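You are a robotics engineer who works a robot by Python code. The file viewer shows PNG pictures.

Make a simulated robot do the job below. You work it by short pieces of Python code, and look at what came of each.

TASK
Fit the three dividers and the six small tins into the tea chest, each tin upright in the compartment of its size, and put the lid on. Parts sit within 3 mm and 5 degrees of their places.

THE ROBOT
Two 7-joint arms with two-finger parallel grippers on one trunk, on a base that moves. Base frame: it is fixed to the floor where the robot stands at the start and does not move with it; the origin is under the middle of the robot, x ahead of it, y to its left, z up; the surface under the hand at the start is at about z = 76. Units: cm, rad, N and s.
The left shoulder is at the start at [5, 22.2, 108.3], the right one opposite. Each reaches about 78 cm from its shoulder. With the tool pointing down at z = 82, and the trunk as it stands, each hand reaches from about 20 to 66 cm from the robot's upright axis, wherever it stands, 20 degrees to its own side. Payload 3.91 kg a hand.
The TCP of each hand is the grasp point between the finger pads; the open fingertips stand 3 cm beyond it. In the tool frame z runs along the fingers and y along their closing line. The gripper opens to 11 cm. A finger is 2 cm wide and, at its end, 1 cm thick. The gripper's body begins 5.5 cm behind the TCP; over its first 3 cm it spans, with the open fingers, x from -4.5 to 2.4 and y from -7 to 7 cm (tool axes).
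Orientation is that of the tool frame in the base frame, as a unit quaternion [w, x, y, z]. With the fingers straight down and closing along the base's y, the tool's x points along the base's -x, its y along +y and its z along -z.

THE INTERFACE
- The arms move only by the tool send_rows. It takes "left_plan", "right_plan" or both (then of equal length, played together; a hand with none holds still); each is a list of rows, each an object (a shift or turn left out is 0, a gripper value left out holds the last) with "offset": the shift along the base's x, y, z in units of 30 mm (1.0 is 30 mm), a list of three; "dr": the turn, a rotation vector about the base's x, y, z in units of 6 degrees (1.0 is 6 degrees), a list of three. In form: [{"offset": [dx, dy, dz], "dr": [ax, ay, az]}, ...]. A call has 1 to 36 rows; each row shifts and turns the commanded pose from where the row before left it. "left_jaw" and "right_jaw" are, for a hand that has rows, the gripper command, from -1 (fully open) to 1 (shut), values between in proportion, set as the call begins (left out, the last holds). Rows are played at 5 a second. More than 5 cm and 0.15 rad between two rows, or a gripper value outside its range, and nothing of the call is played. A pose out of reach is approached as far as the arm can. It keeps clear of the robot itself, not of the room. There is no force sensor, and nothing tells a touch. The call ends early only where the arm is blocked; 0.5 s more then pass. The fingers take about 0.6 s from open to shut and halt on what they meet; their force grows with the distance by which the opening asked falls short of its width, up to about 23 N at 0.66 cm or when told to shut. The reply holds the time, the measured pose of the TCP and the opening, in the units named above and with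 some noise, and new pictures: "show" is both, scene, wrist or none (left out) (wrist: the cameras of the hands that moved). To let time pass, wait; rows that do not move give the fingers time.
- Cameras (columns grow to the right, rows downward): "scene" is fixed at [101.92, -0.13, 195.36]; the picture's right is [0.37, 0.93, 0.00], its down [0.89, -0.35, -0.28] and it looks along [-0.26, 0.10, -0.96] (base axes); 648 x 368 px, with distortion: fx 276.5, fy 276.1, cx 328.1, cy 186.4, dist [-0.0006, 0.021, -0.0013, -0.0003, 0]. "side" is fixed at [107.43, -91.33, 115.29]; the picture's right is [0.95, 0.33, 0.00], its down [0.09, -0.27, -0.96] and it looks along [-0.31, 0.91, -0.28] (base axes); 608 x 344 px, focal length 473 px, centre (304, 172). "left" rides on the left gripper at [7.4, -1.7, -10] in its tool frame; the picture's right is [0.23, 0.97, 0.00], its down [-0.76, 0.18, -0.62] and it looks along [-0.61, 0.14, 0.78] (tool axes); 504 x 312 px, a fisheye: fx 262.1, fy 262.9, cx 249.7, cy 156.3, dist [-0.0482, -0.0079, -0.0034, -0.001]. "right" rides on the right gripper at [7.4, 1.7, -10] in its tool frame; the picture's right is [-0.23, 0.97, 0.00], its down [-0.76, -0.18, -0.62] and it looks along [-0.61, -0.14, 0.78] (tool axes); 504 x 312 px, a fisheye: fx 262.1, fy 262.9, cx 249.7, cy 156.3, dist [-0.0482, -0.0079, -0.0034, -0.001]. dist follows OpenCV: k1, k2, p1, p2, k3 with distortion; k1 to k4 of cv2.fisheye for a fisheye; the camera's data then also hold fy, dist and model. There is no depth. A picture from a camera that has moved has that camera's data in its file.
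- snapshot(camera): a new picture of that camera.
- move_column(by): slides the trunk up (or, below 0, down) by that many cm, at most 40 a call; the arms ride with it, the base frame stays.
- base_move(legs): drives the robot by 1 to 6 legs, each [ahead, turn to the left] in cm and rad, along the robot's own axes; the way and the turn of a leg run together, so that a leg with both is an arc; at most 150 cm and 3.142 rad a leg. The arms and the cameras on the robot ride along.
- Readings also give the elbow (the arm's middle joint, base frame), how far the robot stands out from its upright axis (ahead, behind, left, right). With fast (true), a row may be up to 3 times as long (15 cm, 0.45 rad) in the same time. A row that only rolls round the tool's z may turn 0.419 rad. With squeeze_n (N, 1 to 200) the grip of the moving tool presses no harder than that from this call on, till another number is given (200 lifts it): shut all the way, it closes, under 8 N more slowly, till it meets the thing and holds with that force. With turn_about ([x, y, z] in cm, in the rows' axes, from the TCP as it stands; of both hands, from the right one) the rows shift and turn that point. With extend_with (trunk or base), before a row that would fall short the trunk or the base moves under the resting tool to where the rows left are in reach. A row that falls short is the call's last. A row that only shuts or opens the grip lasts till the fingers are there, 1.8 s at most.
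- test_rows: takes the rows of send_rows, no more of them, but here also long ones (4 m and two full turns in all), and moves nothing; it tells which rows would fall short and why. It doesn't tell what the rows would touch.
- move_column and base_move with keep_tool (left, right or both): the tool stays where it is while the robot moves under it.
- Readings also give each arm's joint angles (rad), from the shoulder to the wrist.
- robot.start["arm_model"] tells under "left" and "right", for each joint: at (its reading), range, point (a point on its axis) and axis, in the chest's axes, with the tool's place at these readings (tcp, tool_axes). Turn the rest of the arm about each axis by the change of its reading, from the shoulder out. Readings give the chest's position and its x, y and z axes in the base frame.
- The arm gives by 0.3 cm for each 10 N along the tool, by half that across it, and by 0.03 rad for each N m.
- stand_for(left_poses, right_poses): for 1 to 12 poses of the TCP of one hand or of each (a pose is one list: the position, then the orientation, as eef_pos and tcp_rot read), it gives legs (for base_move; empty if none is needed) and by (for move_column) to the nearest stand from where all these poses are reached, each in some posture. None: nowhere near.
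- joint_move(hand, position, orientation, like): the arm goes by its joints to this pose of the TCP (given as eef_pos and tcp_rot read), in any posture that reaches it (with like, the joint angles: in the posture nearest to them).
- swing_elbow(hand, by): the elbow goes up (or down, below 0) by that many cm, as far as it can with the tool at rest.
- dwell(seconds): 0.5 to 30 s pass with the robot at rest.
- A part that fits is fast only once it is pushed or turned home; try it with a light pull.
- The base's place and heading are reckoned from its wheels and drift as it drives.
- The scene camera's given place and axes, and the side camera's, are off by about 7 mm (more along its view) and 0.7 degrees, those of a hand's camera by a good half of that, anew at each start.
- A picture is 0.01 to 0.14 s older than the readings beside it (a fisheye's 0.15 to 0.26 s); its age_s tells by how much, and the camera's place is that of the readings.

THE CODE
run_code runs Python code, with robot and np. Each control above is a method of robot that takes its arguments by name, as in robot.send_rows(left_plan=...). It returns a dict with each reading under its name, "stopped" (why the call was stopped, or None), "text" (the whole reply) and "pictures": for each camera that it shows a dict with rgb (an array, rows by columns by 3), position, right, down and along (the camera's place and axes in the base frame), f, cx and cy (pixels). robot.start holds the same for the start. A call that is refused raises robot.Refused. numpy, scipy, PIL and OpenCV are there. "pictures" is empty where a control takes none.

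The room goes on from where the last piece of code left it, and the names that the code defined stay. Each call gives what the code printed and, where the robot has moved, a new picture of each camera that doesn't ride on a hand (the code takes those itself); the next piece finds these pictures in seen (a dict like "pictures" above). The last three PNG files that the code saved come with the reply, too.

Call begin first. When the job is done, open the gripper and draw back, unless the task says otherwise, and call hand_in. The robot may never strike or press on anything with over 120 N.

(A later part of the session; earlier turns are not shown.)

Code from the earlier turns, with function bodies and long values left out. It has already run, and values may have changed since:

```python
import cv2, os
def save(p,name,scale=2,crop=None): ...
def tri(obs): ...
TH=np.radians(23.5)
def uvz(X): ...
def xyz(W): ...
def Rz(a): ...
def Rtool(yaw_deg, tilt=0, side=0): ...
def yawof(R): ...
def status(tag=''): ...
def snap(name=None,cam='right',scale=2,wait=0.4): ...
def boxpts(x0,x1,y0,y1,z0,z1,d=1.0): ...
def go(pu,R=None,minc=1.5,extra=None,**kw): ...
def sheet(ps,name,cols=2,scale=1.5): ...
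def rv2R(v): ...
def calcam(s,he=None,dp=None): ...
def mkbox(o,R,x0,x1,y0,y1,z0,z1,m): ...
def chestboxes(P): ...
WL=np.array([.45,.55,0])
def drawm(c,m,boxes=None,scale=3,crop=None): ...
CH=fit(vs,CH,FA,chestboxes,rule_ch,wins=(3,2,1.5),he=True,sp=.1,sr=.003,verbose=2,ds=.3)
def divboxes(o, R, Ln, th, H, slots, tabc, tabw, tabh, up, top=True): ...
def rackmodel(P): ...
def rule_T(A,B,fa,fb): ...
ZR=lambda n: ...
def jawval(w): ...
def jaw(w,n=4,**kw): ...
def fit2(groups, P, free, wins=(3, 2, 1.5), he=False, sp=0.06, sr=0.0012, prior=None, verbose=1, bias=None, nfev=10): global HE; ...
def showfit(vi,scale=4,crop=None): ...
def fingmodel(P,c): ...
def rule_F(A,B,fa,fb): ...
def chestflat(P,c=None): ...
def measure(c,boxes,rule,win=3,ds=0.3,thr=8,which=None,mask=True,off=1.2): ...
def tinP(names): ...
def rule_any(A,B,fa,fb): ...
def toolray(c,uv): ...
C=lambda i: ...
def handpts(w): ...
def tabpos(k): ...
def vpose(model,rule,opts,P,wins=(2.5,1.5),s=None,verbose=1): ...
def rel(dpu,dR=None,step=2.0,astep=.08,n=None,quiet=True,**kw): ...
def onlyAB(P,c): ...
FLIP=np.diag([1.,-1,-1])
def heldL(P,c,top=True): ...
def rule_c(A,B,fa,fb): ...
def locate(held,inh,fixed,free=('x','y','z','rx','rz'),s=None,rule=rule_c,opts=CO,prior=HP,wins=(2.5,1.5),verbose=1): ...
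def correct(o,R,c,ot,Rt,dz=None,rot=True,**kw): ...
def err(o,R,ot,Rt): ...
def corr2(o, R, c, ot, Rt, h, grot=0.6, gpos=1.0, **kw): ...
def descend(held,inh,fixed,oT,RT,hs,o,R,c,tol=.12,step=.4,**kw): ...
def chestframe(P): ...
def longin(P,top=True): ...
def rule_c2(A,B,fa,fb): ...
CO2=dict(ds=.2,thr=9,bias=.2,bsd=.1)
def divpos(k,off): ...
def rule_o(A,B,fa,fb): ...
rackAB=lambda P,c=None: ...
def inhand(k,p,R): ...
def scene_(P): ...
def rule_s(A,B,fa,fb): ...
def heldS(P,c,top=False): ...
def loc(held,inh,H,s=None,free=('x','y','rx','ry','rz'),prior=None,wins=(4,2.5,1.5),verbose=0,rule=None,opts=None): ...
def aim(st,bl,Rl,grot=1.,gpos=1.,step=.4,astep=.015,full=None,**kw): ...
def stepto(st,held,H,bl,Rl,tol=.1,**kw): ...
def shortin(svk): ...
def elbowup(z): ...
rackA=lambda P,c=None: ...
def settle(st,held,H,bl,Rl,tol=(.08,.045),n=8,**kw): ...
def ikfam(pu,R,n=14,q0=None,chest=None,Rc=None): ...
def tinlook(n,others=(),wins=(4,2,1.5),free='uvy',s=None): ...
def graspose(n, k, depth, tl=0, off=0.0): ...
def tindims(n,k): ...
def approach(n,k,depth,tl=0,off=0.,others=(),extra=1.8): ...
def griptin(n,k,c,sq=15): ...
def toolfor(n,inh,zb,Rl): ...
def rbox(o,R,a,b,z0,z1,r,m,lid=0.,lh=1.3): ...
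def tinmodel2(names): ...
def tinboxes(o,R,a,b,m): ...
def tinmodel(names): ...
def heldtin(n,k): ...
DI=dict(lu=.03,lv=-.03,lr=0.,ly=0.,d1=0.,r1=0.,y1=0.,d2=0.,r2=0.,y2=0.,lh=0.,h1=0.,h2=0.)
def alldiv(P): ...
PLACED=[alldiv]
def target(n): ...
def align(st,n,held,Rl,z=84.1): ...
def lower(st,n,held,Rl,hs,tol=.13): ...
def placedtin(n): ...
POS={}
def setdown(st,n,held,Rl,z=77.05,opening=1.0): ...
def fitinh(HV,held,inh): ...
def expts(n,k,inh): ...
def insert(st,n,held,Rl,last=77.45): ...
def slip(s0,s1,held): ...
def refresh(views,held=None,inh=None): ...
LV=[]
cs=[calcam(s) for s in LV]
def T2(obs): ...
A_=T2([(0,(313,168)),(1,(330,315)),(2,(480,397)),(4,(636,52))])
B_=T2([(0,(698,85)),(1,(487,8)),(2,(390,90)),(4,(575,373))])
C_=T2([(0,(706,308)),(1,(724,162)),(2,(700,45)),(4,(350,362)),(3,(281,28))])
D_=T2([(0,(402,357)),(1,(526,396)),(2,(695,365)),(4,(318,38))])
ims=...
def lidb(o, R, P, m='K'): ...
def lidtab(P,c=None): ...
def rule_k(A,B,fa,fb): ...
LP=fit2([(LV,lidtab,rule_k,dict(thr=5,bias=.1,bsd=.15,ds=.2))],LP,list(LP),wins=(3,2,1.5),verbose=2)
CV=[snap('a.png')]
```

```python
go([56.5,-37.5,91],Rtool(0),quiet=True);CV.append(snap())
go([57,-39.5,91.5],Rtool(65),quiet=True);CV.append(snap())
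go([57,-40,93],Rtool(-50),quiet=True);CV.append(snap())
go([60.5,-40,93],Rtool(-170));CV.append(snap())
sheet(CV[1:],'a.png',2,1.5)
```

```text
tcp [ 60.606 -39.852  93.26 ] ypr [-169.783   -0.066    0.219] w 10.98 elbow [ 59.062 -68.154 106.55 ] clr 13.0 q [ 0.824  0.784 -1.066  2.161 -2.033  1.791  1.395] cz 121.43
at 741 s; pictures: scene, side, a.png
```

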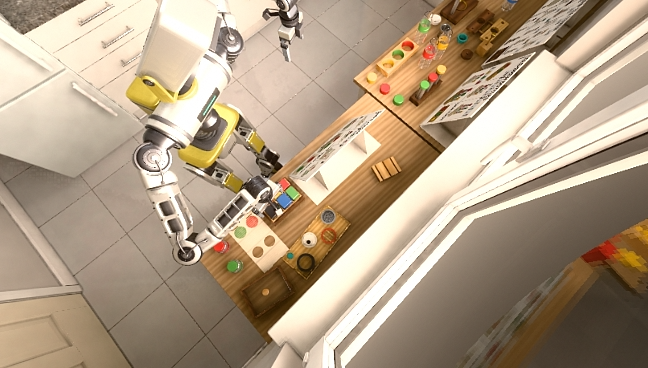

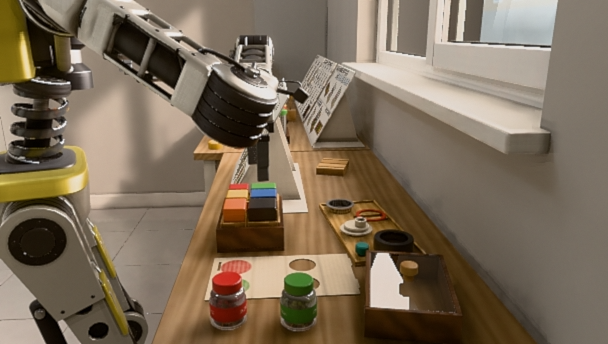

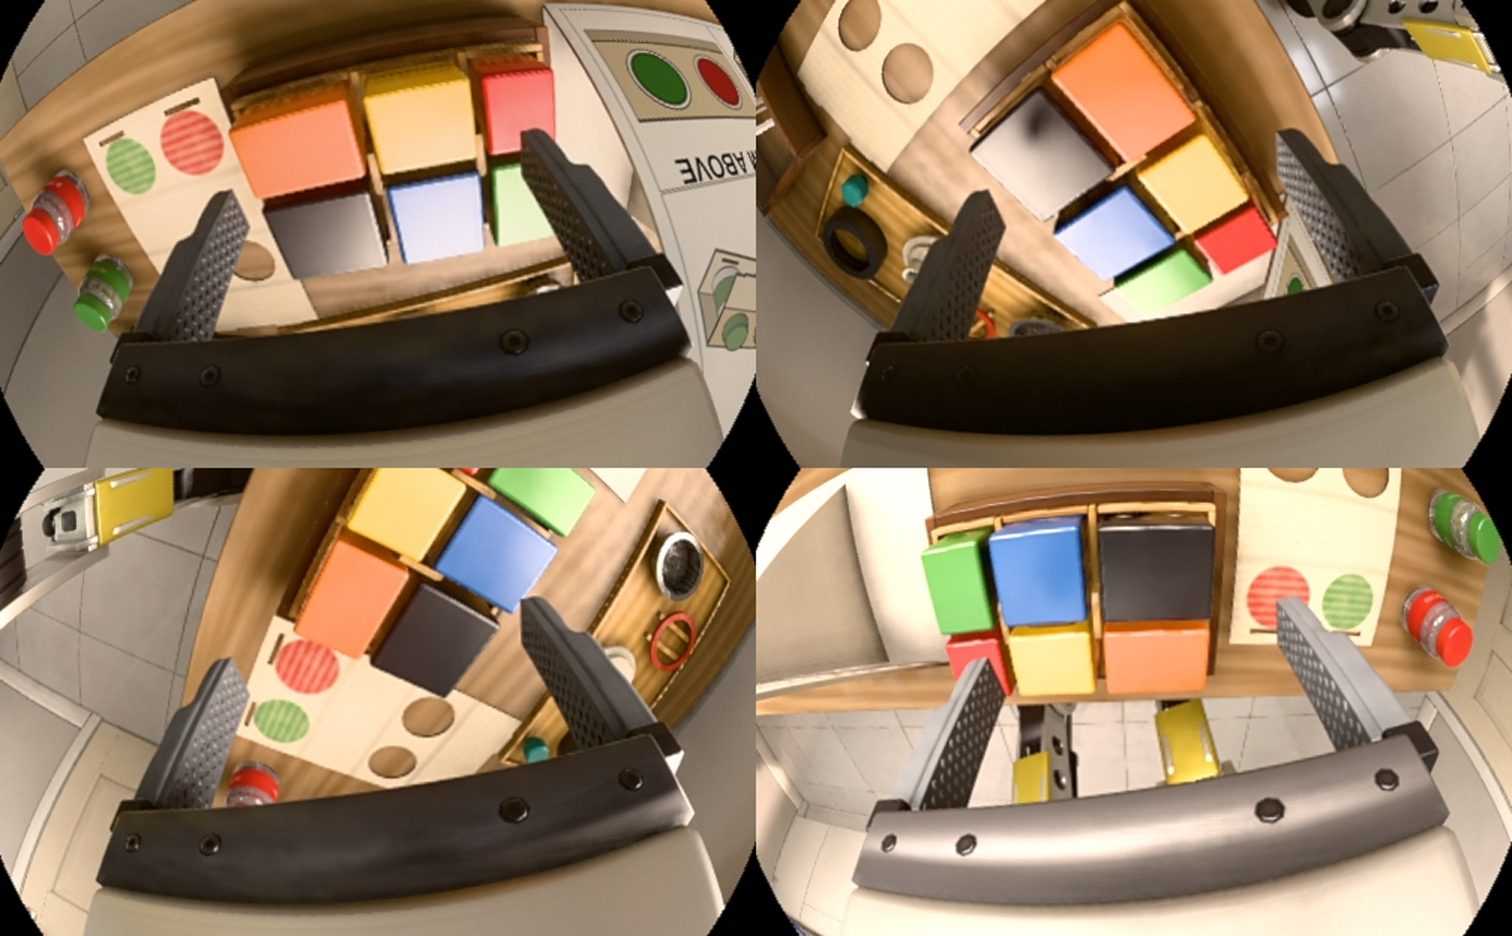

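```python
print(POS,DI); print(len(PLACED))
CH_old=dict(CH)
P=fit2([(CV,lambda P,c:scene_(P),rule_s,dict(CO2,ds=.3))],dict(CH),['cu','cv','yaw','cz'],wins=(12,8,5,3,2),verbose=2)
print(np.degrees(P['yaw']),fit2.dps*[1,1,1,57.3,57.3,57.3])
save(showfit(1,4,(130,0,400,200)),'a.png',1);save(showfit(2,4,(120,0,390,220)),'b.png',1);save(showfit(4,4,(90,0,340,180)),'c.png',1)
```

```text
{'blue': [np.float64(2.3725454415632146), np.float64(1.180578500415634), np.float64(0.004877872604138451)], 'green': [np.float64(2.3067062159020315), np.float64(5.745188120180063), np.float64(0.018290677761831013)], 'black': [np.float64(2.2117688502698933), np.float64(-4.762773213555492), np.float64(-0.0035364412417593057)], 'orange': [np.float64(-2.9188916513208074), np.float64(-4.75361193083207), np.float64(0.0002619809604573964)], 'red': [np.float64(-2.895224746644458), np.float64(5.707248770514206), np.float64(-0.009394153602394217)], 'yellow': [np.float64(-2.844335234698679), np.float64(1.1507142365295773), np.float64(-0.0050577680275578464)]} {'lu': np.float64(-0.01804743661534749), 'lv': -0.03, 'lr': np.float64(-0.0027701196241708094), 'ly': np.float64(-0.0009176108312928823), 'd1': np.float64(-0.011717348479782041), 'r1': np.float64(0.001727092328465094), 'y1': np.float64(-0.0024040671299090078), 'd2': np.float64(0.019486890638660805), 'r2': np.float64(0.003600305062615658), 'y2': np.float64(-0.003097037210582555), 'lh': np.float64(0.05911132430002742), 'h1': np.float64(0.053517368762434285), 'h2': np.float64(0.031292817258285914)}
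7
win 12 [(2516, 1.155)] bias [0.091]
win 8 [(2557, 0.86)] bias [0.073]
win 5 [(2538, 0.605)] bias [0.114]
win 3 [(2460, 0.457)] bias [0.144]
win 2 [(2334, 0.396)] bias [0.168]
cu=58.938(0.028) cv=-36.536(0.028) yaw=-0.012(0.001) cz=-0.025(0.028)
-0.6614387100275504 [[-0.268  0.134 -0.08   0.045  0.06   0.01 ]
 [ 0.056 -0.059 -0.029 -0.032 -0.007 -0.029]
 [-0.107 -0.091  0.05  -0.017 -0.011  0.079]
 [-0.079 -0.097  0.069  0.002  0.015 -0.024]
 [ 0.399  0.115 -0.009  0.044 -0.126 -0.05 ]]
at 741 s; pictures: a.png, b.png, c.png
```

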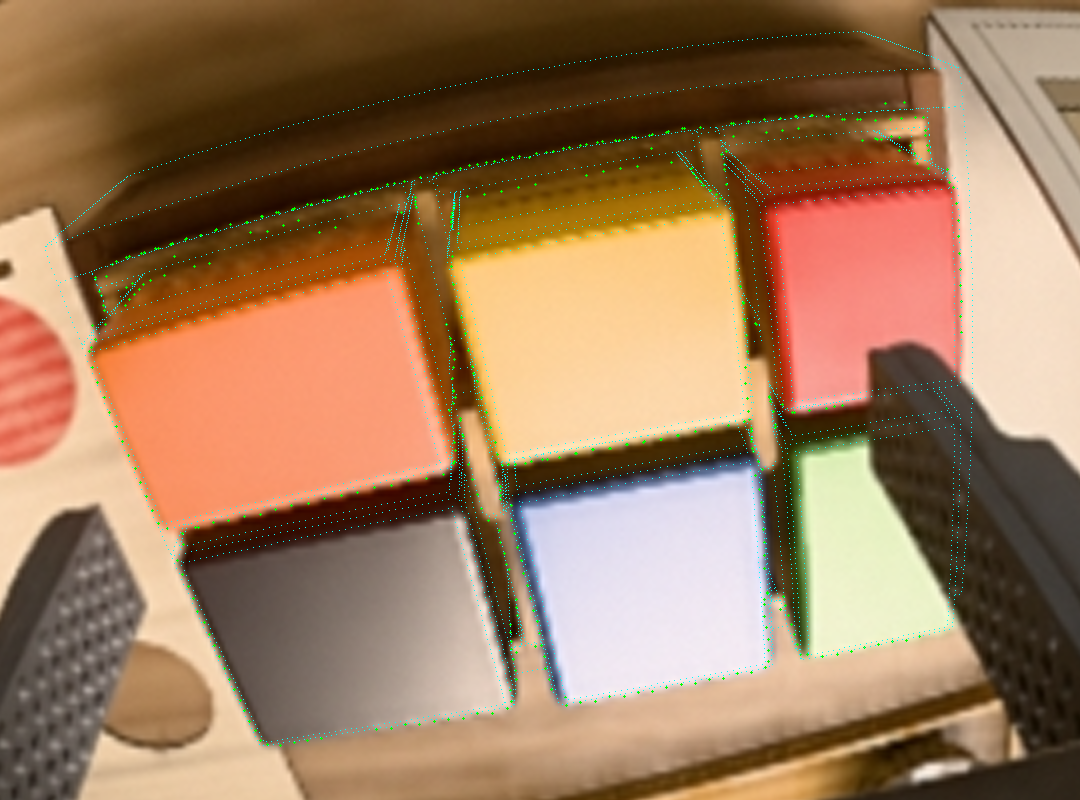

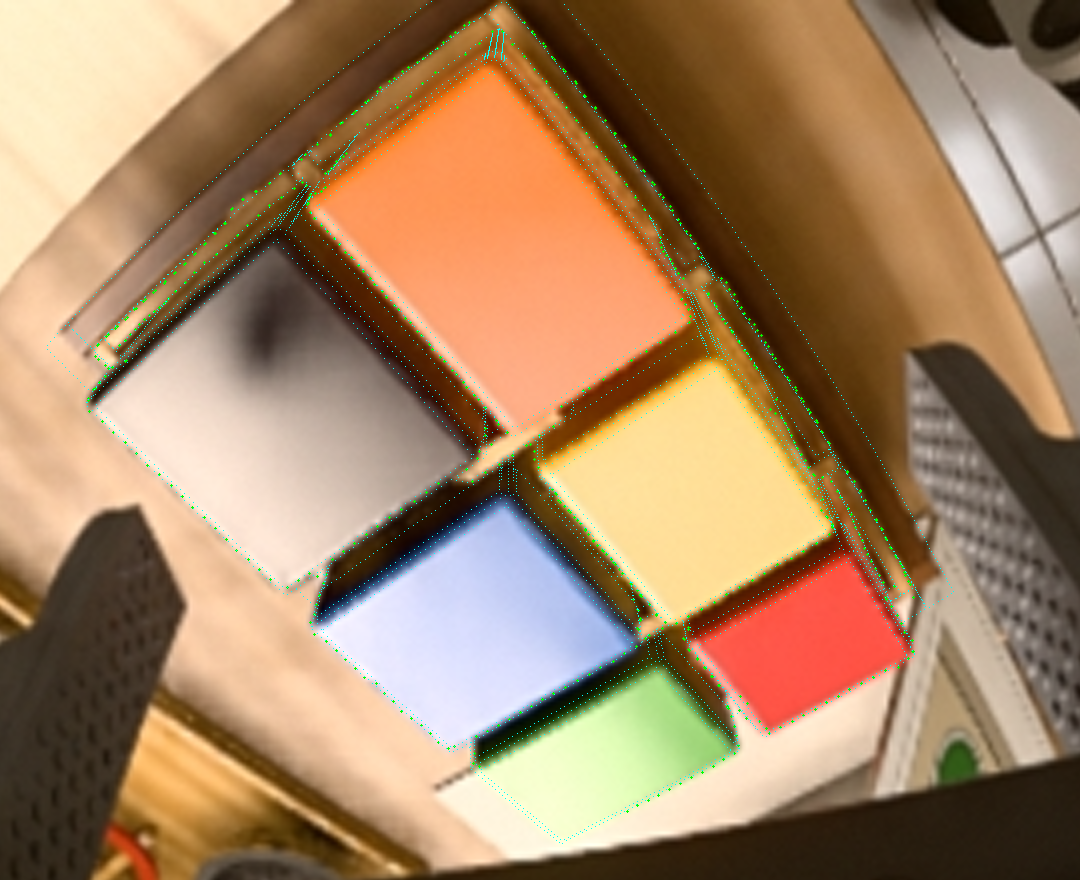

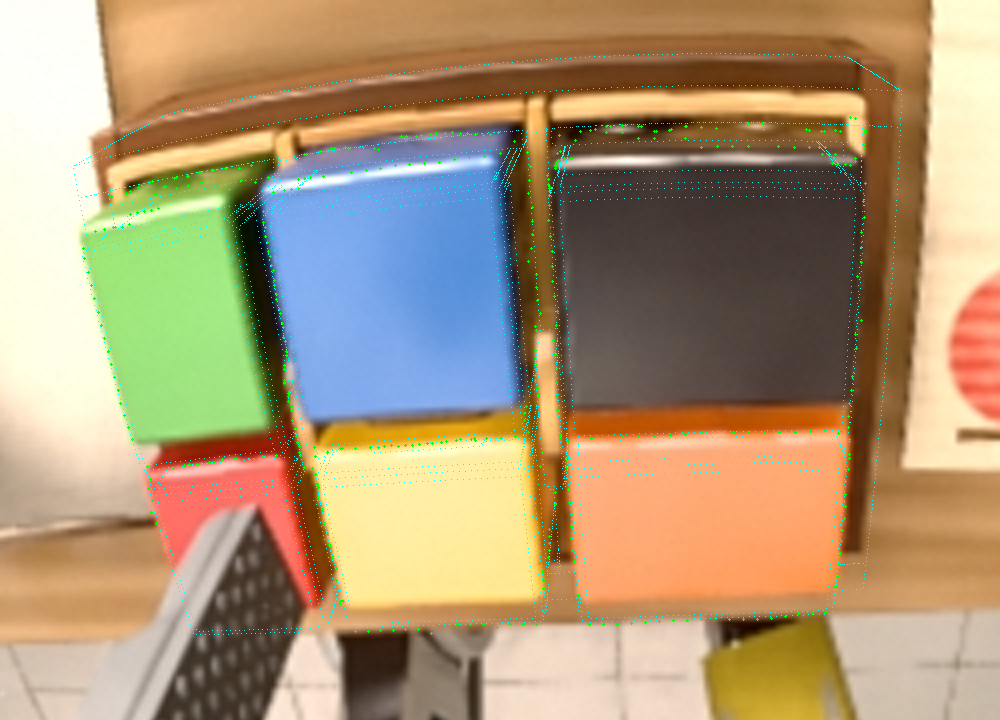

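```python
def scene2(P): return chestboxes(P)+[b for f in PLACED for b in f(P)]
P1=fit2([(CV[:4],lambda P,c:scene_(P),rule_s,dict(CO2,ds=.3))],P,['cu','cv','yaw','cz'],wins=(4,3,2),verbose=2)
print(np.degrees(P1['yaw']),fit2.dps*[1,1,1,57.3,57.3,57.3])
save(drawm(calcam(CV[4]),None,scene2(P1),4,(90,0,340,180)),'c.png',1)
save(drawm(calcam(CV[1]),None,scene2(P1),4,(130,0,400,200)),'a.png',1)
save(drawm(calcam(CV[0]),None,scene2(P1),4,(130,0,400,200)),'b.png',1)
```

```text
win 4 [(1996, 0.507)] bias [0.165]
win 3 [(1987, 0.434)] bias [0.119]
win 2 [(1953, 0.363)] bias [0.084]
cu=59.082(0.031) cv=-36.468(0.031) yaw=-0.012(0.001) cz=-0.036(0.031)
-0.7038164324521334 [[-0.043 -0.048 -0.119 -0.008  0.006  0.009]
 [ 0.035  0.013  0.036  0.028 -0.034 -0.029]
 [-0.009  0.023  0.031  0.019 -0.04   0.048]
 [ 0.019  0.015  0.052  0.027 -0.027 -0.026]]
at 741 s; pictures: c.png, a.png, b.png
```

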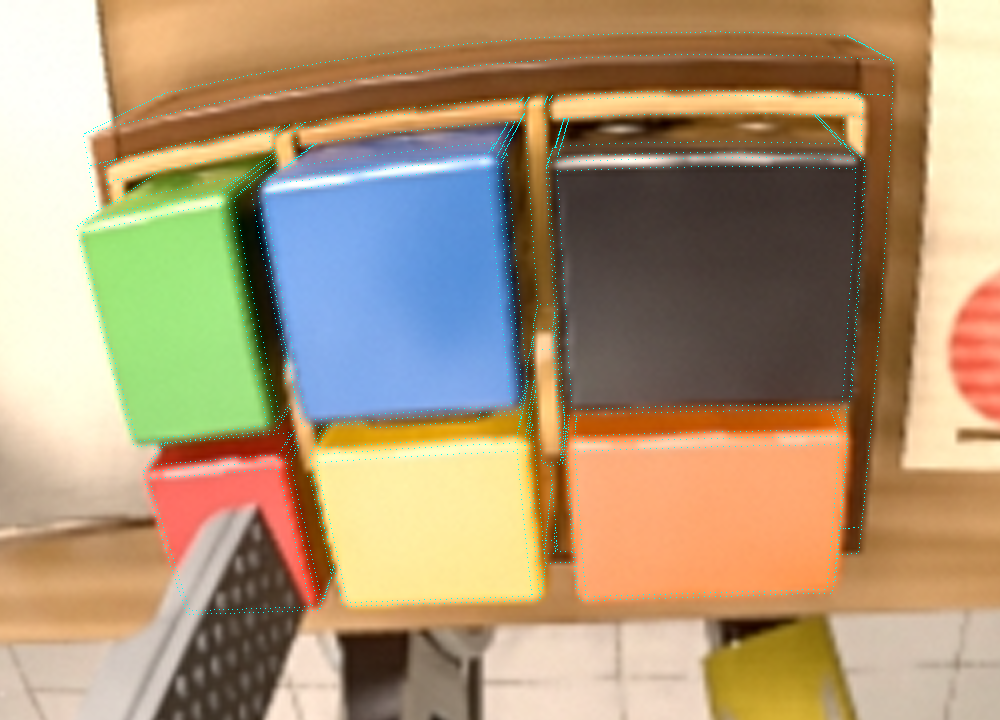

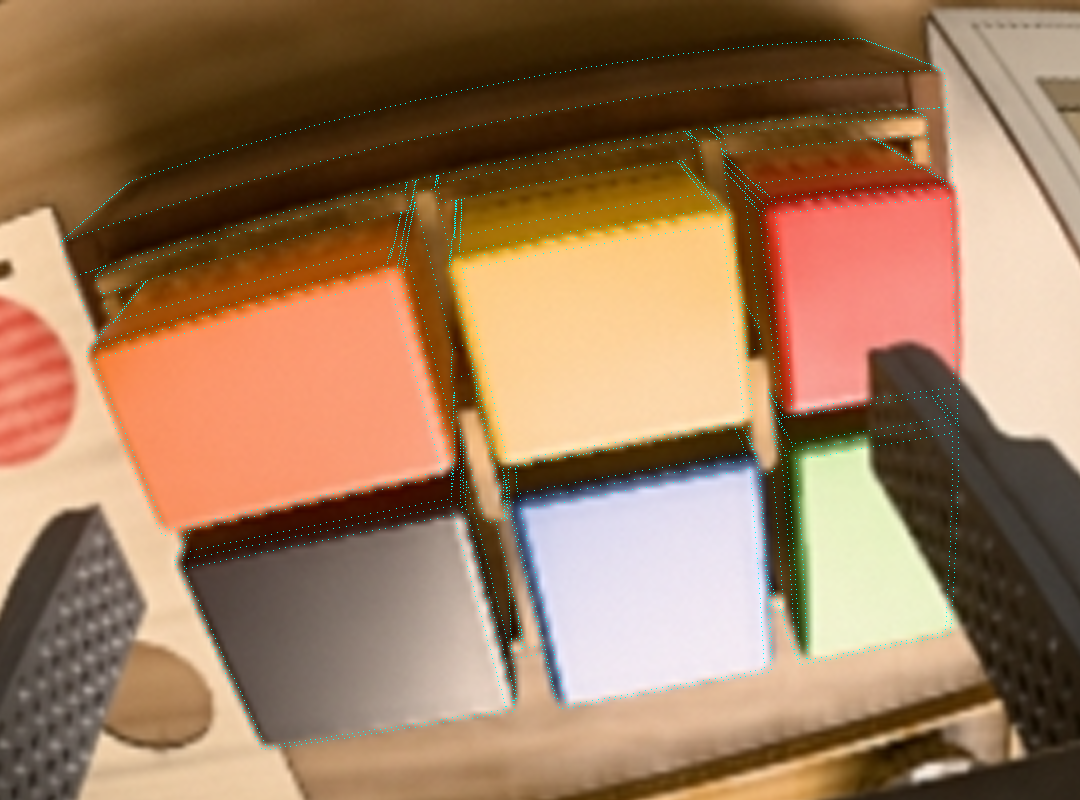

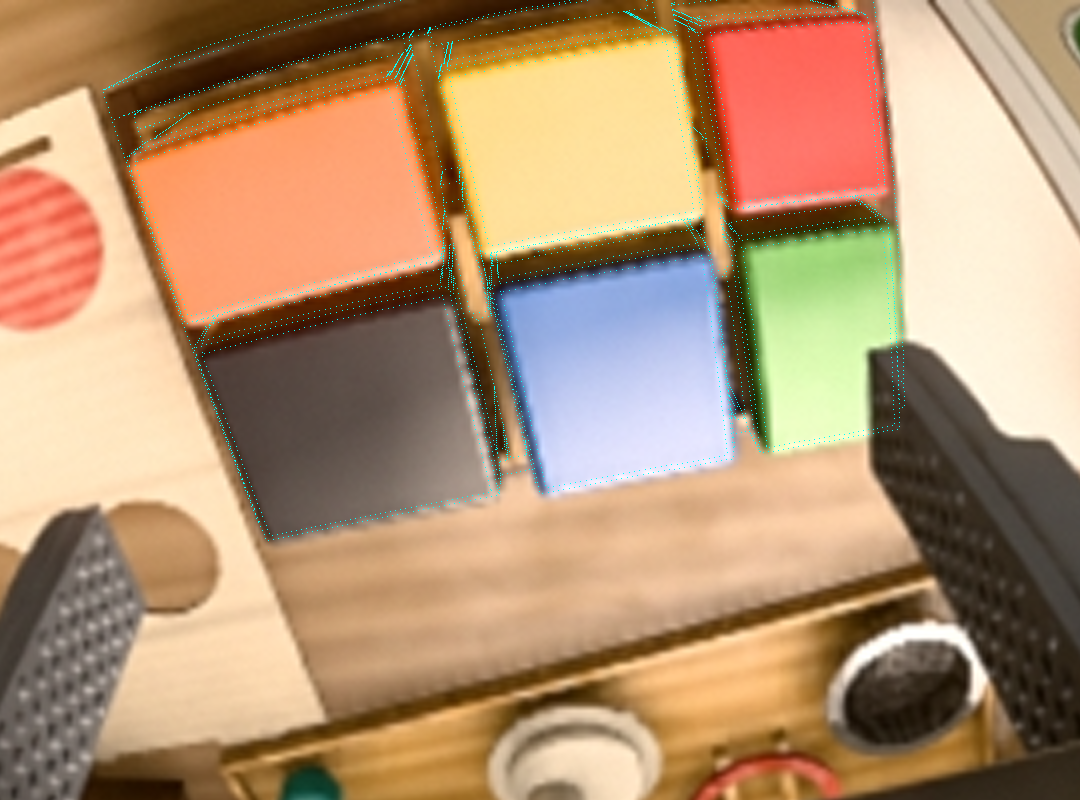

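```python
P=dict(P1);P.update(DI);pr={k:(DI[k],.03) for k in('lu','d1','d2')};pr.update({k:(DI[k],.005) for k in('lr','r1','r2')})
for n in POS: P.update({n+'_x':POS[n][0],n+'_yy':POS[n][1],n+'_r':POS[n][2],n+'_dz':0.});pr.update({n+'_x':(None,.06),n+'_yy':(None,.06),n+'_r':(None,.01),n+'_dz':(0,.1)})
pr.update(to=(.78,.05),zo=(81.03,.1),t=(.38,.03))
def rule_t(A,B,fa,fb):
    if A==B: return None
    if {A,B}=={'D','bg'}: return WL*(1 if A=='D' else -1)
    return rule_s(A,B,fa,fb)
P2=fit2([(CV,lambda P,c:scene2(P),rule_t,dict(CO2,ds=.25))],P,['cu','cv','yaw','cz']+list(pr),wins=(2.5,1.5,1.5),prior=pr,verbose=2)
print(np.degrees(P2['yaw']),fit2.dps*[1,1,1,57.3,57.3,57.3])
save(showfit(1,4,(130,0,400,200)),'a.png',1);save(showfit(2,4,(120,0,390,220)),'b.png',1);save(showfit(4,4,(90,0,340,180)),'c.png',1)
```

```text
win 2.5 [(3128, 0.264)] bias [-0.05]
win 1.5 [(3007, 0.236)] bias [-0.009]
win 1.5 [(3003, 0.234)] bias [0.004]
cu=59.090(0.028) cv=-36.502(0.028) yaw=-0.012(0.001) cz=0.018(0.035) lu=0.007(0.014) d1=0.010(0.012) d2=0.046(0.009) lr=-0.002(0.005) r1=-0.003(0.005) r2=0.004(0.004) blue_x=2.369(0.010) blue_yy=1.194(0.009) blue_r=0.001(0.003) blue_dz=-0.076(0.021) green_x=2.307(0.013) green_yy=5.853(0.014) green_r=0.014(0.005) green_dz=-0.127(0.024) black_x=2.250(0.009) black_yy=-4.734(0.009) black_r=-0.002(0.003) black_dz=-0.150(0.021) orange_x=-2.924(0.007) orange_yy=-4.716(0.009) orange_r=-0.001(0.002) orange_dz=-0.040(0.021) red_x=-2.895(0.013) red_yy=5.751(0.019) red_r=-0.006(0.005) red_dz=-0.063(0.037) yellow_x=-2.851(0.007) yellow_yy=1.175(0.009) yellow_r=-0.000(0.003) yellow_dz=-0.030(0.021) to=0.777(0.008) zo=80.982(0.026) t=0.378(0.006)
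-0.699070880065891 [[-0.054 -0.053 -0.092 -0.066  0.015 -0.012]
 [ 0.031 -0.003  0.039 -0.003  0.046 -0.025]
 [-0.006  0.026  0.009  0.084  0.006  0.119]
 [ 0.023  0.022  0.032  0.001 -0.035  0.018]
 [ 0.008  0.012  0.012  0.102 -0.021 -0.099]]
at 741 s; pictures: a.png, b.png, c.png
```

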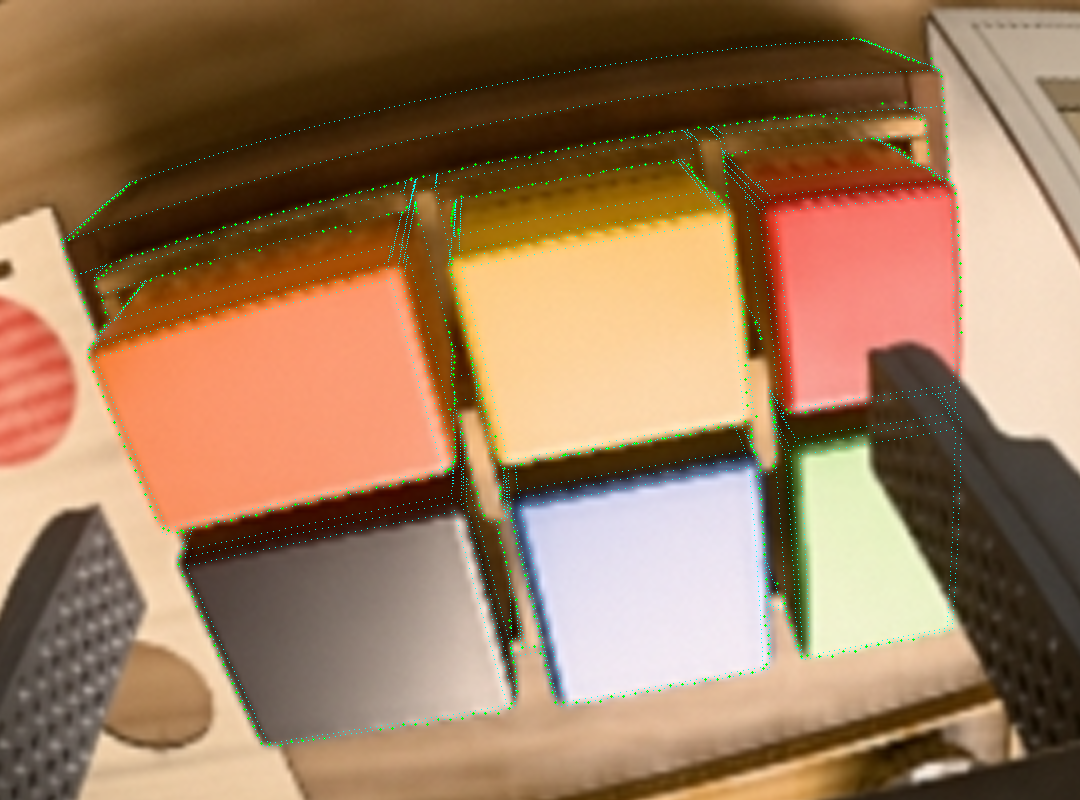

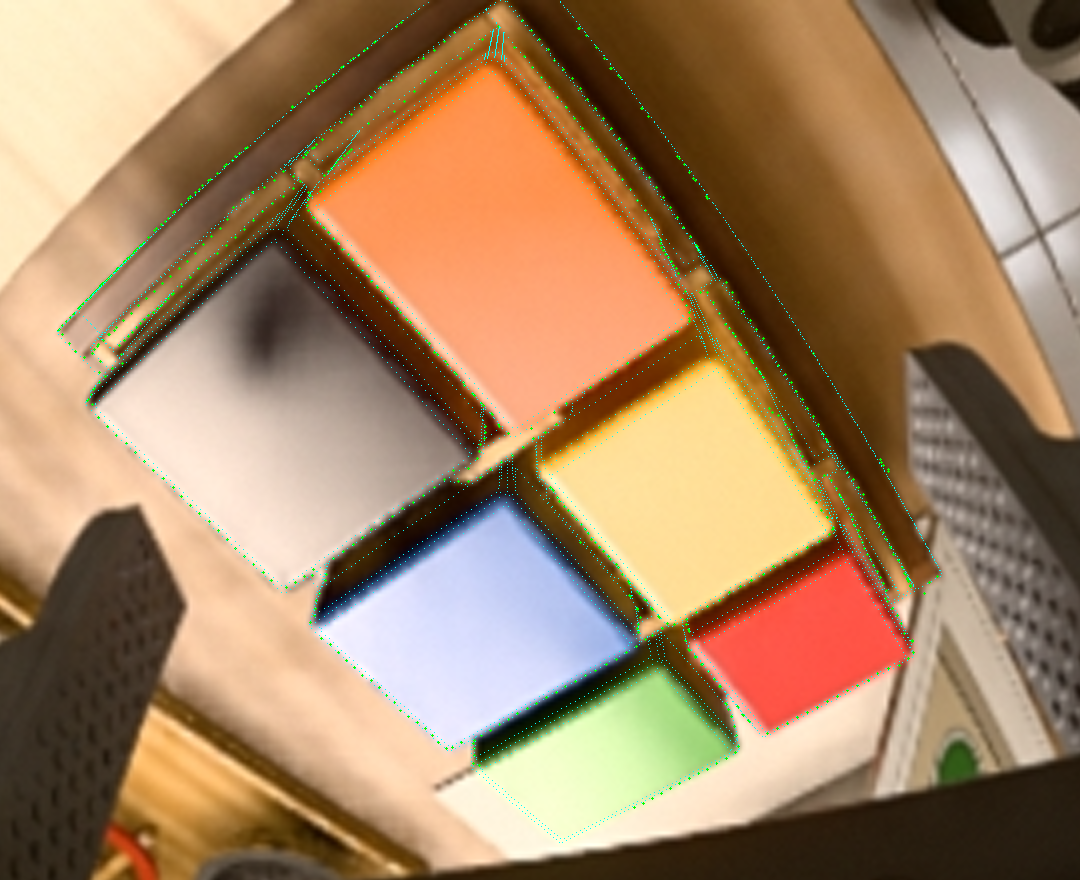

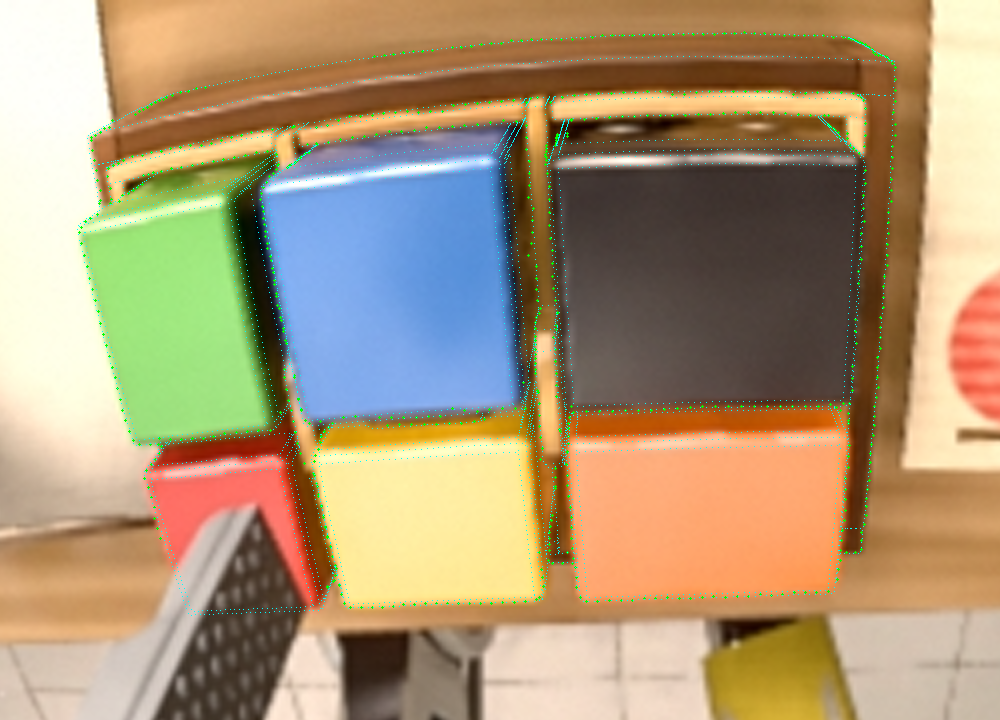

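```python
CH=dict(P2);DI.update({k:P2[k] for k in DI})
for n in POS: POS[n]=[P2[n+'_x'],P2[n+'_yy'],P2[n+'_r']]
go([68,-52,96],Rtool(-90),quiet=True)
ly=np.degrees(LP['lyaw'])
go([LP['lcu'],LP['lcv'],92],Rtool(ly),jaw=jawval(4.5))
go([LP['lcu'],LP['lcv'],87],Rtool(ly))
s=snap();
Q=fit2([(LV+[s],lidtab,rule_k,dict(thr=5,bias=.1,bsd=.15,ds=.2))],LP,list(LP),wins=(3,2,1.5));print(fit2.dps[-1])
c=fit2.cams[-1];print('knob in tool',(xyz([Q['lcu'],Q['lcv'],Q['lz']])-c['toolp'])@c['toolR'])
save(showfit(6,2),'a.png',1)
```

```text
tcp [ 83.356 -64.923  91.96 ] ypr [-12.136  -0.228  -0.023] w 4.53 elbow [ 56.987 -76.237 114.38 ] clr 37.7 q [ 0.972  1.14  -1.054  1.278 -1.791  1.463 -2.463] cz 121.43
 tcp [ 83.052 -64.943  86.86 ] ypr [-12.478  -0.228  -0.022] w 4.53 elbow [ 56.653 -75.426 112.61 ] clr 36.9 q [ 0.894  1.093 -1.08   1.208 -1.806  1.347 -2.48 ] cz 121.43
win 1.5 [(1971, 0.196)] bias [0.126]
lcu=83.144(0.025) lcv=-64.880(0.025) lz=80.367(0.048) lyaw=-0.215(0.001) la=6.254(0.014) lb=8.882(0.019) lt=0.697(0.007) lH=4.234(0.022)
[-0.025 -0.128  0.009 -0.     0.001 -0.001]
knob in tool [-0.098  0.097  6.515]
at 748 s; pictures: scene, side, a.png
```

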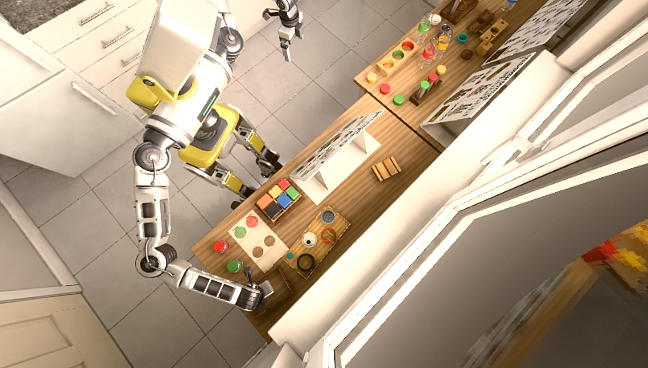

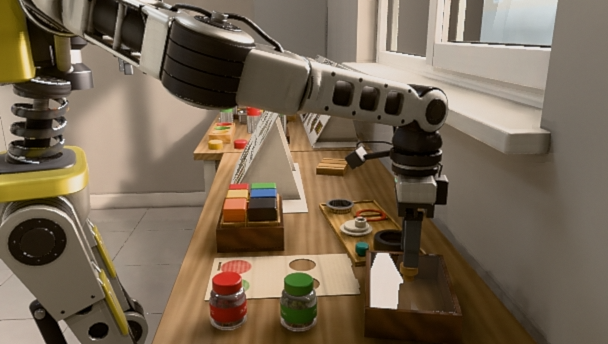

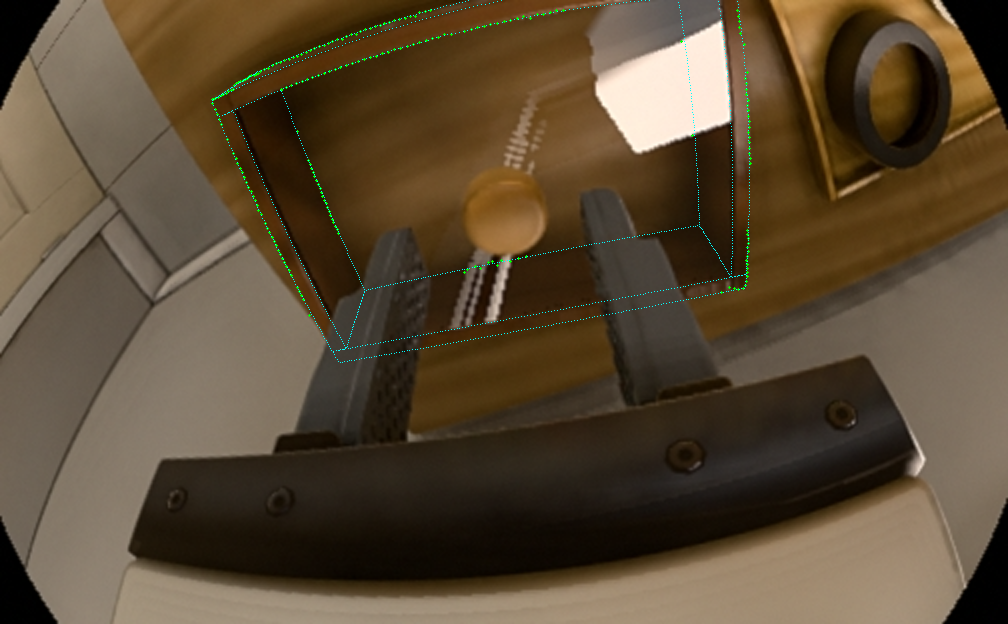

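```python
LP=Q
d=xyz([Q['lcu'],Q['lcv'],Q['lz']+3.45])-c['toolp']
rel(uvz(d),Rtool(np.degrees(Q['lyaw']))@c['toolR'].T,step=.7)
s=snap();LV2=LV+[fit2.groups[0][0][-1],s]
Q=fit2([(LV2,lidtab,rule_k,dict(thr=5,bias=.1,bsd=.15,ds=.2))],LP,list(LP),wins=(3,2,1.5));print(fit2.dps[-1])
c=fit2.cams[-1];print('knob in tool',(xyz([Q['lcu'],Q['lcv'],Q['lz']])-c['toolp'])@c['toolR'],yawof(c['toolR']))
save(showfit(7,2),'a.png',1);status()
p=robot.snapshot(camera='side')['pictures']['side'];save(p,'b.png',5,(350,210,480,340))
```

```text
win 1.5 [(2217, 0.199)] bias [0.111]
lcu=83.139(0.023) lcv=-64.878(0.023) lz=80.347(0.044) lyaw=-0.214(0.001) la=6.256(0.013) lb=8.887(0.019) lt=0.696(0.006) lH=4.233(0.021)
[ 0.048 -0.     0.052  0.     0.    -0.   ]
knob in tool [-0.014 -0.007  3.547] [-12.463   0.31    0.147]
 tcp [ 83.087 -64.839  83.87 ] ypr [-12.249   0.32    0.262] w 4.53 elbow [ 57.143 -74.298 111.25 ] clr 36.9 q [ 0.862  1.04  -1.093  1.122 -1.808  1.292 -2.517] cz 121.43
at 750 s; pictures: scene, side, a.png, b.png
```

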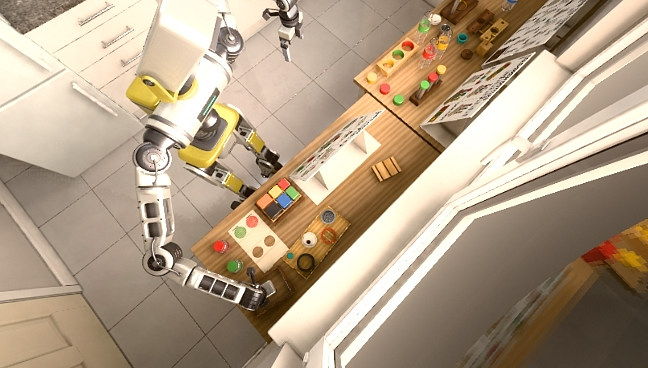

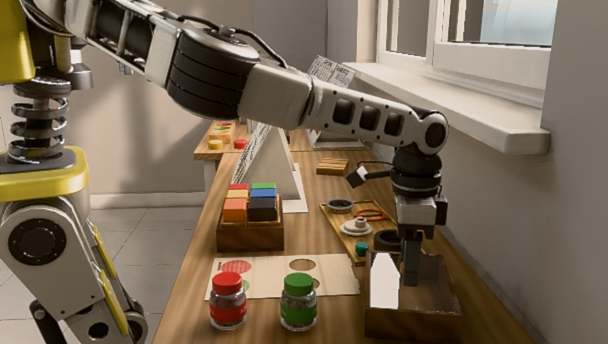

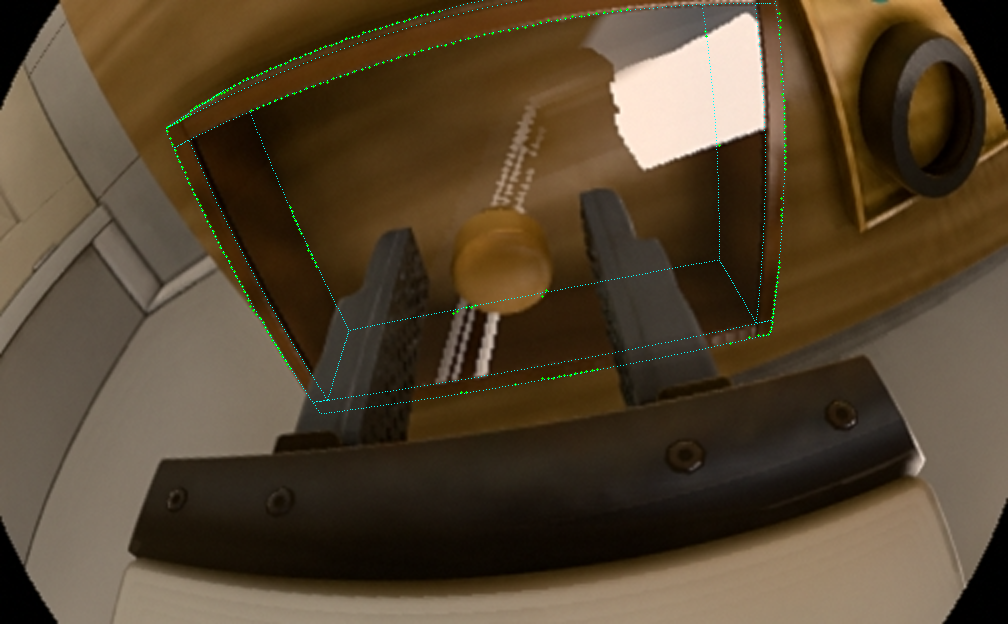

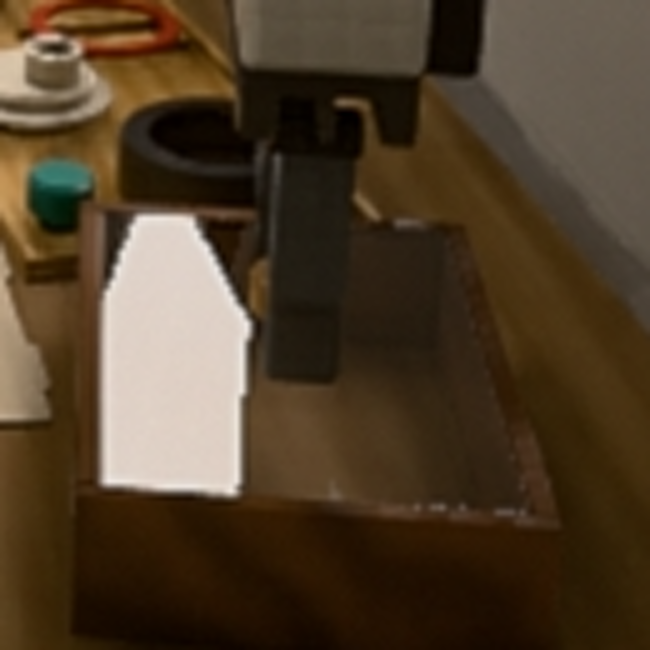

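```python
LP=Q
print(jaw(3.0,3));print(jaw(0,8,squeeze_n=20))
def heldK(P,c):
    o=c['toolp']+c['toolR']@np.array([P['x'],P['y'],P['z']]);R=c['toolR']@rv2R([P['rx'],P['ry'],P['rz']])@FLIP
    return lidb(o,R,LP)
INH=dict(x=-.01,y=0,z=3.55,rx=0,ry=0,rz=0)
KO=dict(thr=5,bias=.11,bsd=.08,ds=.15,tool=True)
def inhK(views,inh):
    P=fit2([(views,heldK,rule_k,KO)],inh,['x','y','z','rx','ry','rz'],wins=(3,2,1.5),prior=dict(x=(None,.2),y=(None,.2),z=(None,.2),rx=(None,.02),ry=(None,.02),rz=(None,.02)))
    print(np.degrees([P[k] for k in('rx','ry','rz')]));return P
s0=snap();INH=inhK([s0],INH)
rel([0,0,1.5],step=.4);s1=snap();INH=inhK([s1],INH);save(showfit(0,2),'a.png',1);status()
```

```text
3.04
2.51
win 1.5 [(355, 0.148)] bias [0.117]
x=-0.008(0.006) y=0.013(0.018) z=3.567(0.008) rx=0.006(0.003) ry=-0.008(0.001) rz=-0.003(0.001)
[ 0.347 -0.457 -0.162]
win 1.5 [(400, 0.144)] bias [0.136]
x=-0.008(0.006) y=0.033(0.017) z=3.548(0.007) rx=0.008(0.002) ry=-0.005(0.001) rz=-0.002(0.001)
[ 0.431 -0.268 -0.091]
 tcp [ 83.2   -64.855  85.48 ] ypr [-12.249   0.32    0.262] w 2.51 elbow [ 57.073 -74.66  112.04 ] clr 37.0 q [ 0.881  1.063 -1.086  1.157 -1.805  1.323 -2.501] cz 121.43
at 756 s; pictures: scene, side, a.png
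```

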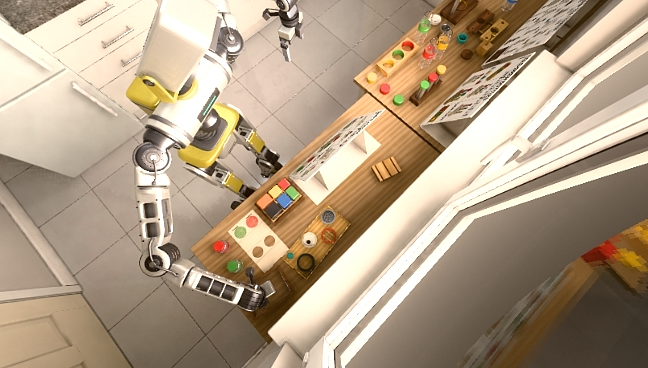

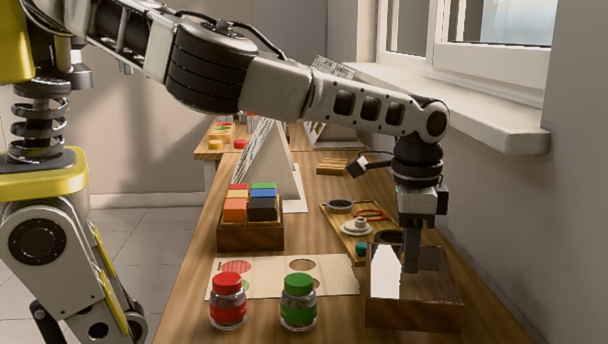

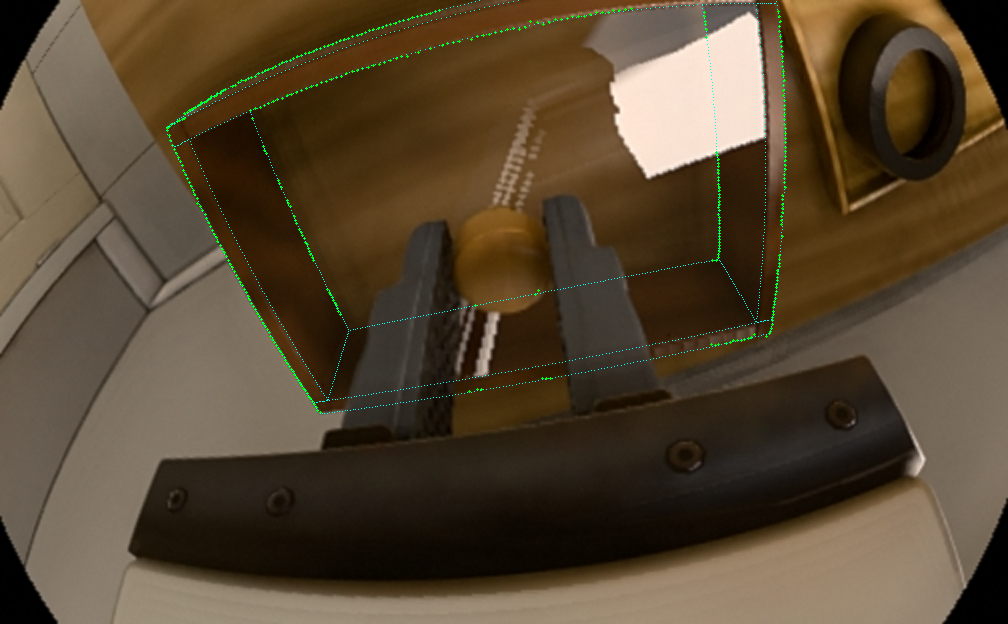

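```python
EXK=boxpts(-6.3,6.3,-8.9,8.9,3.5,7.8,.7)
go([82,-64.5,94.8],Rtool(-12.3),extra=EXK,step=1.2,quiet=True)
go([70,-53,94.8],Rtool(-.7),extra=EXK,step=1.5,astep=.04,quiet=True);HV=[snap()]
go([61,-50,94.8],Rtool(-.7),extra=EXK,step=1.5,quiet=True);HV.append(snap())
go([59.1,-41,94.8],Rtool(-.7),extra=EXK,step=1.2);HV.append(snap())
for s in HV: inhK([s],INH)
INH=inhK(HV,INH)
sheet([showfit(i,2) for i in range(3)],'a.png',2,.8)
```

```text
tcp [ 58.989 -40.762  94.7  ] ypr [-0.655 -0.292 -0.293] w 2.51 elbow [ 59.982 -69.273 110.07 ] clr 15.3 q [ 0.97   0.86  -1.199  2.255 -1.936  1.731 -1.457] cz 121.26
win 1.5 [(461, 0.184)] bias [0.149]
x=0.021(0.005) y=0.026(0.014) z=3.529(0.007) rx=0.005(0.002) ry=-0.006(0.001) rz=-0.001(0.001)
[ 0.276 -0.328 -0.062]
win 1.5 [(470, 0.172)] bias [0.183]
x=0.016(0.005) y=0.031(0.015) z=3.545(0.007) rx=0.006(0.002) ry=-0.007(0.001) rz=-0.001(0.001)
[ 0.319 -0.39  -0.074]
win 1.5 [(484, 0.152)] bias [0.174]
x=0.021(0.006) y=0.016(0.013) z=3.526(0.006) rx=0.004(0.002) ry=-0.007(0.001) rz=-0.001(0.001)
[ 0.245 -0.411 -0.085]
win 1.5 [(1416, 0.177)] bias [0.183]
x=0.019(0.003) y=0.023(0.008) z=3.534(0.004) rx=0.005(0.001) ry=-0.006(0.001) rz=-0.001(0.001)
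[ 0.266 -0.357 -0.08 ]
at 766 s; pictures: scene, side, a.png
```

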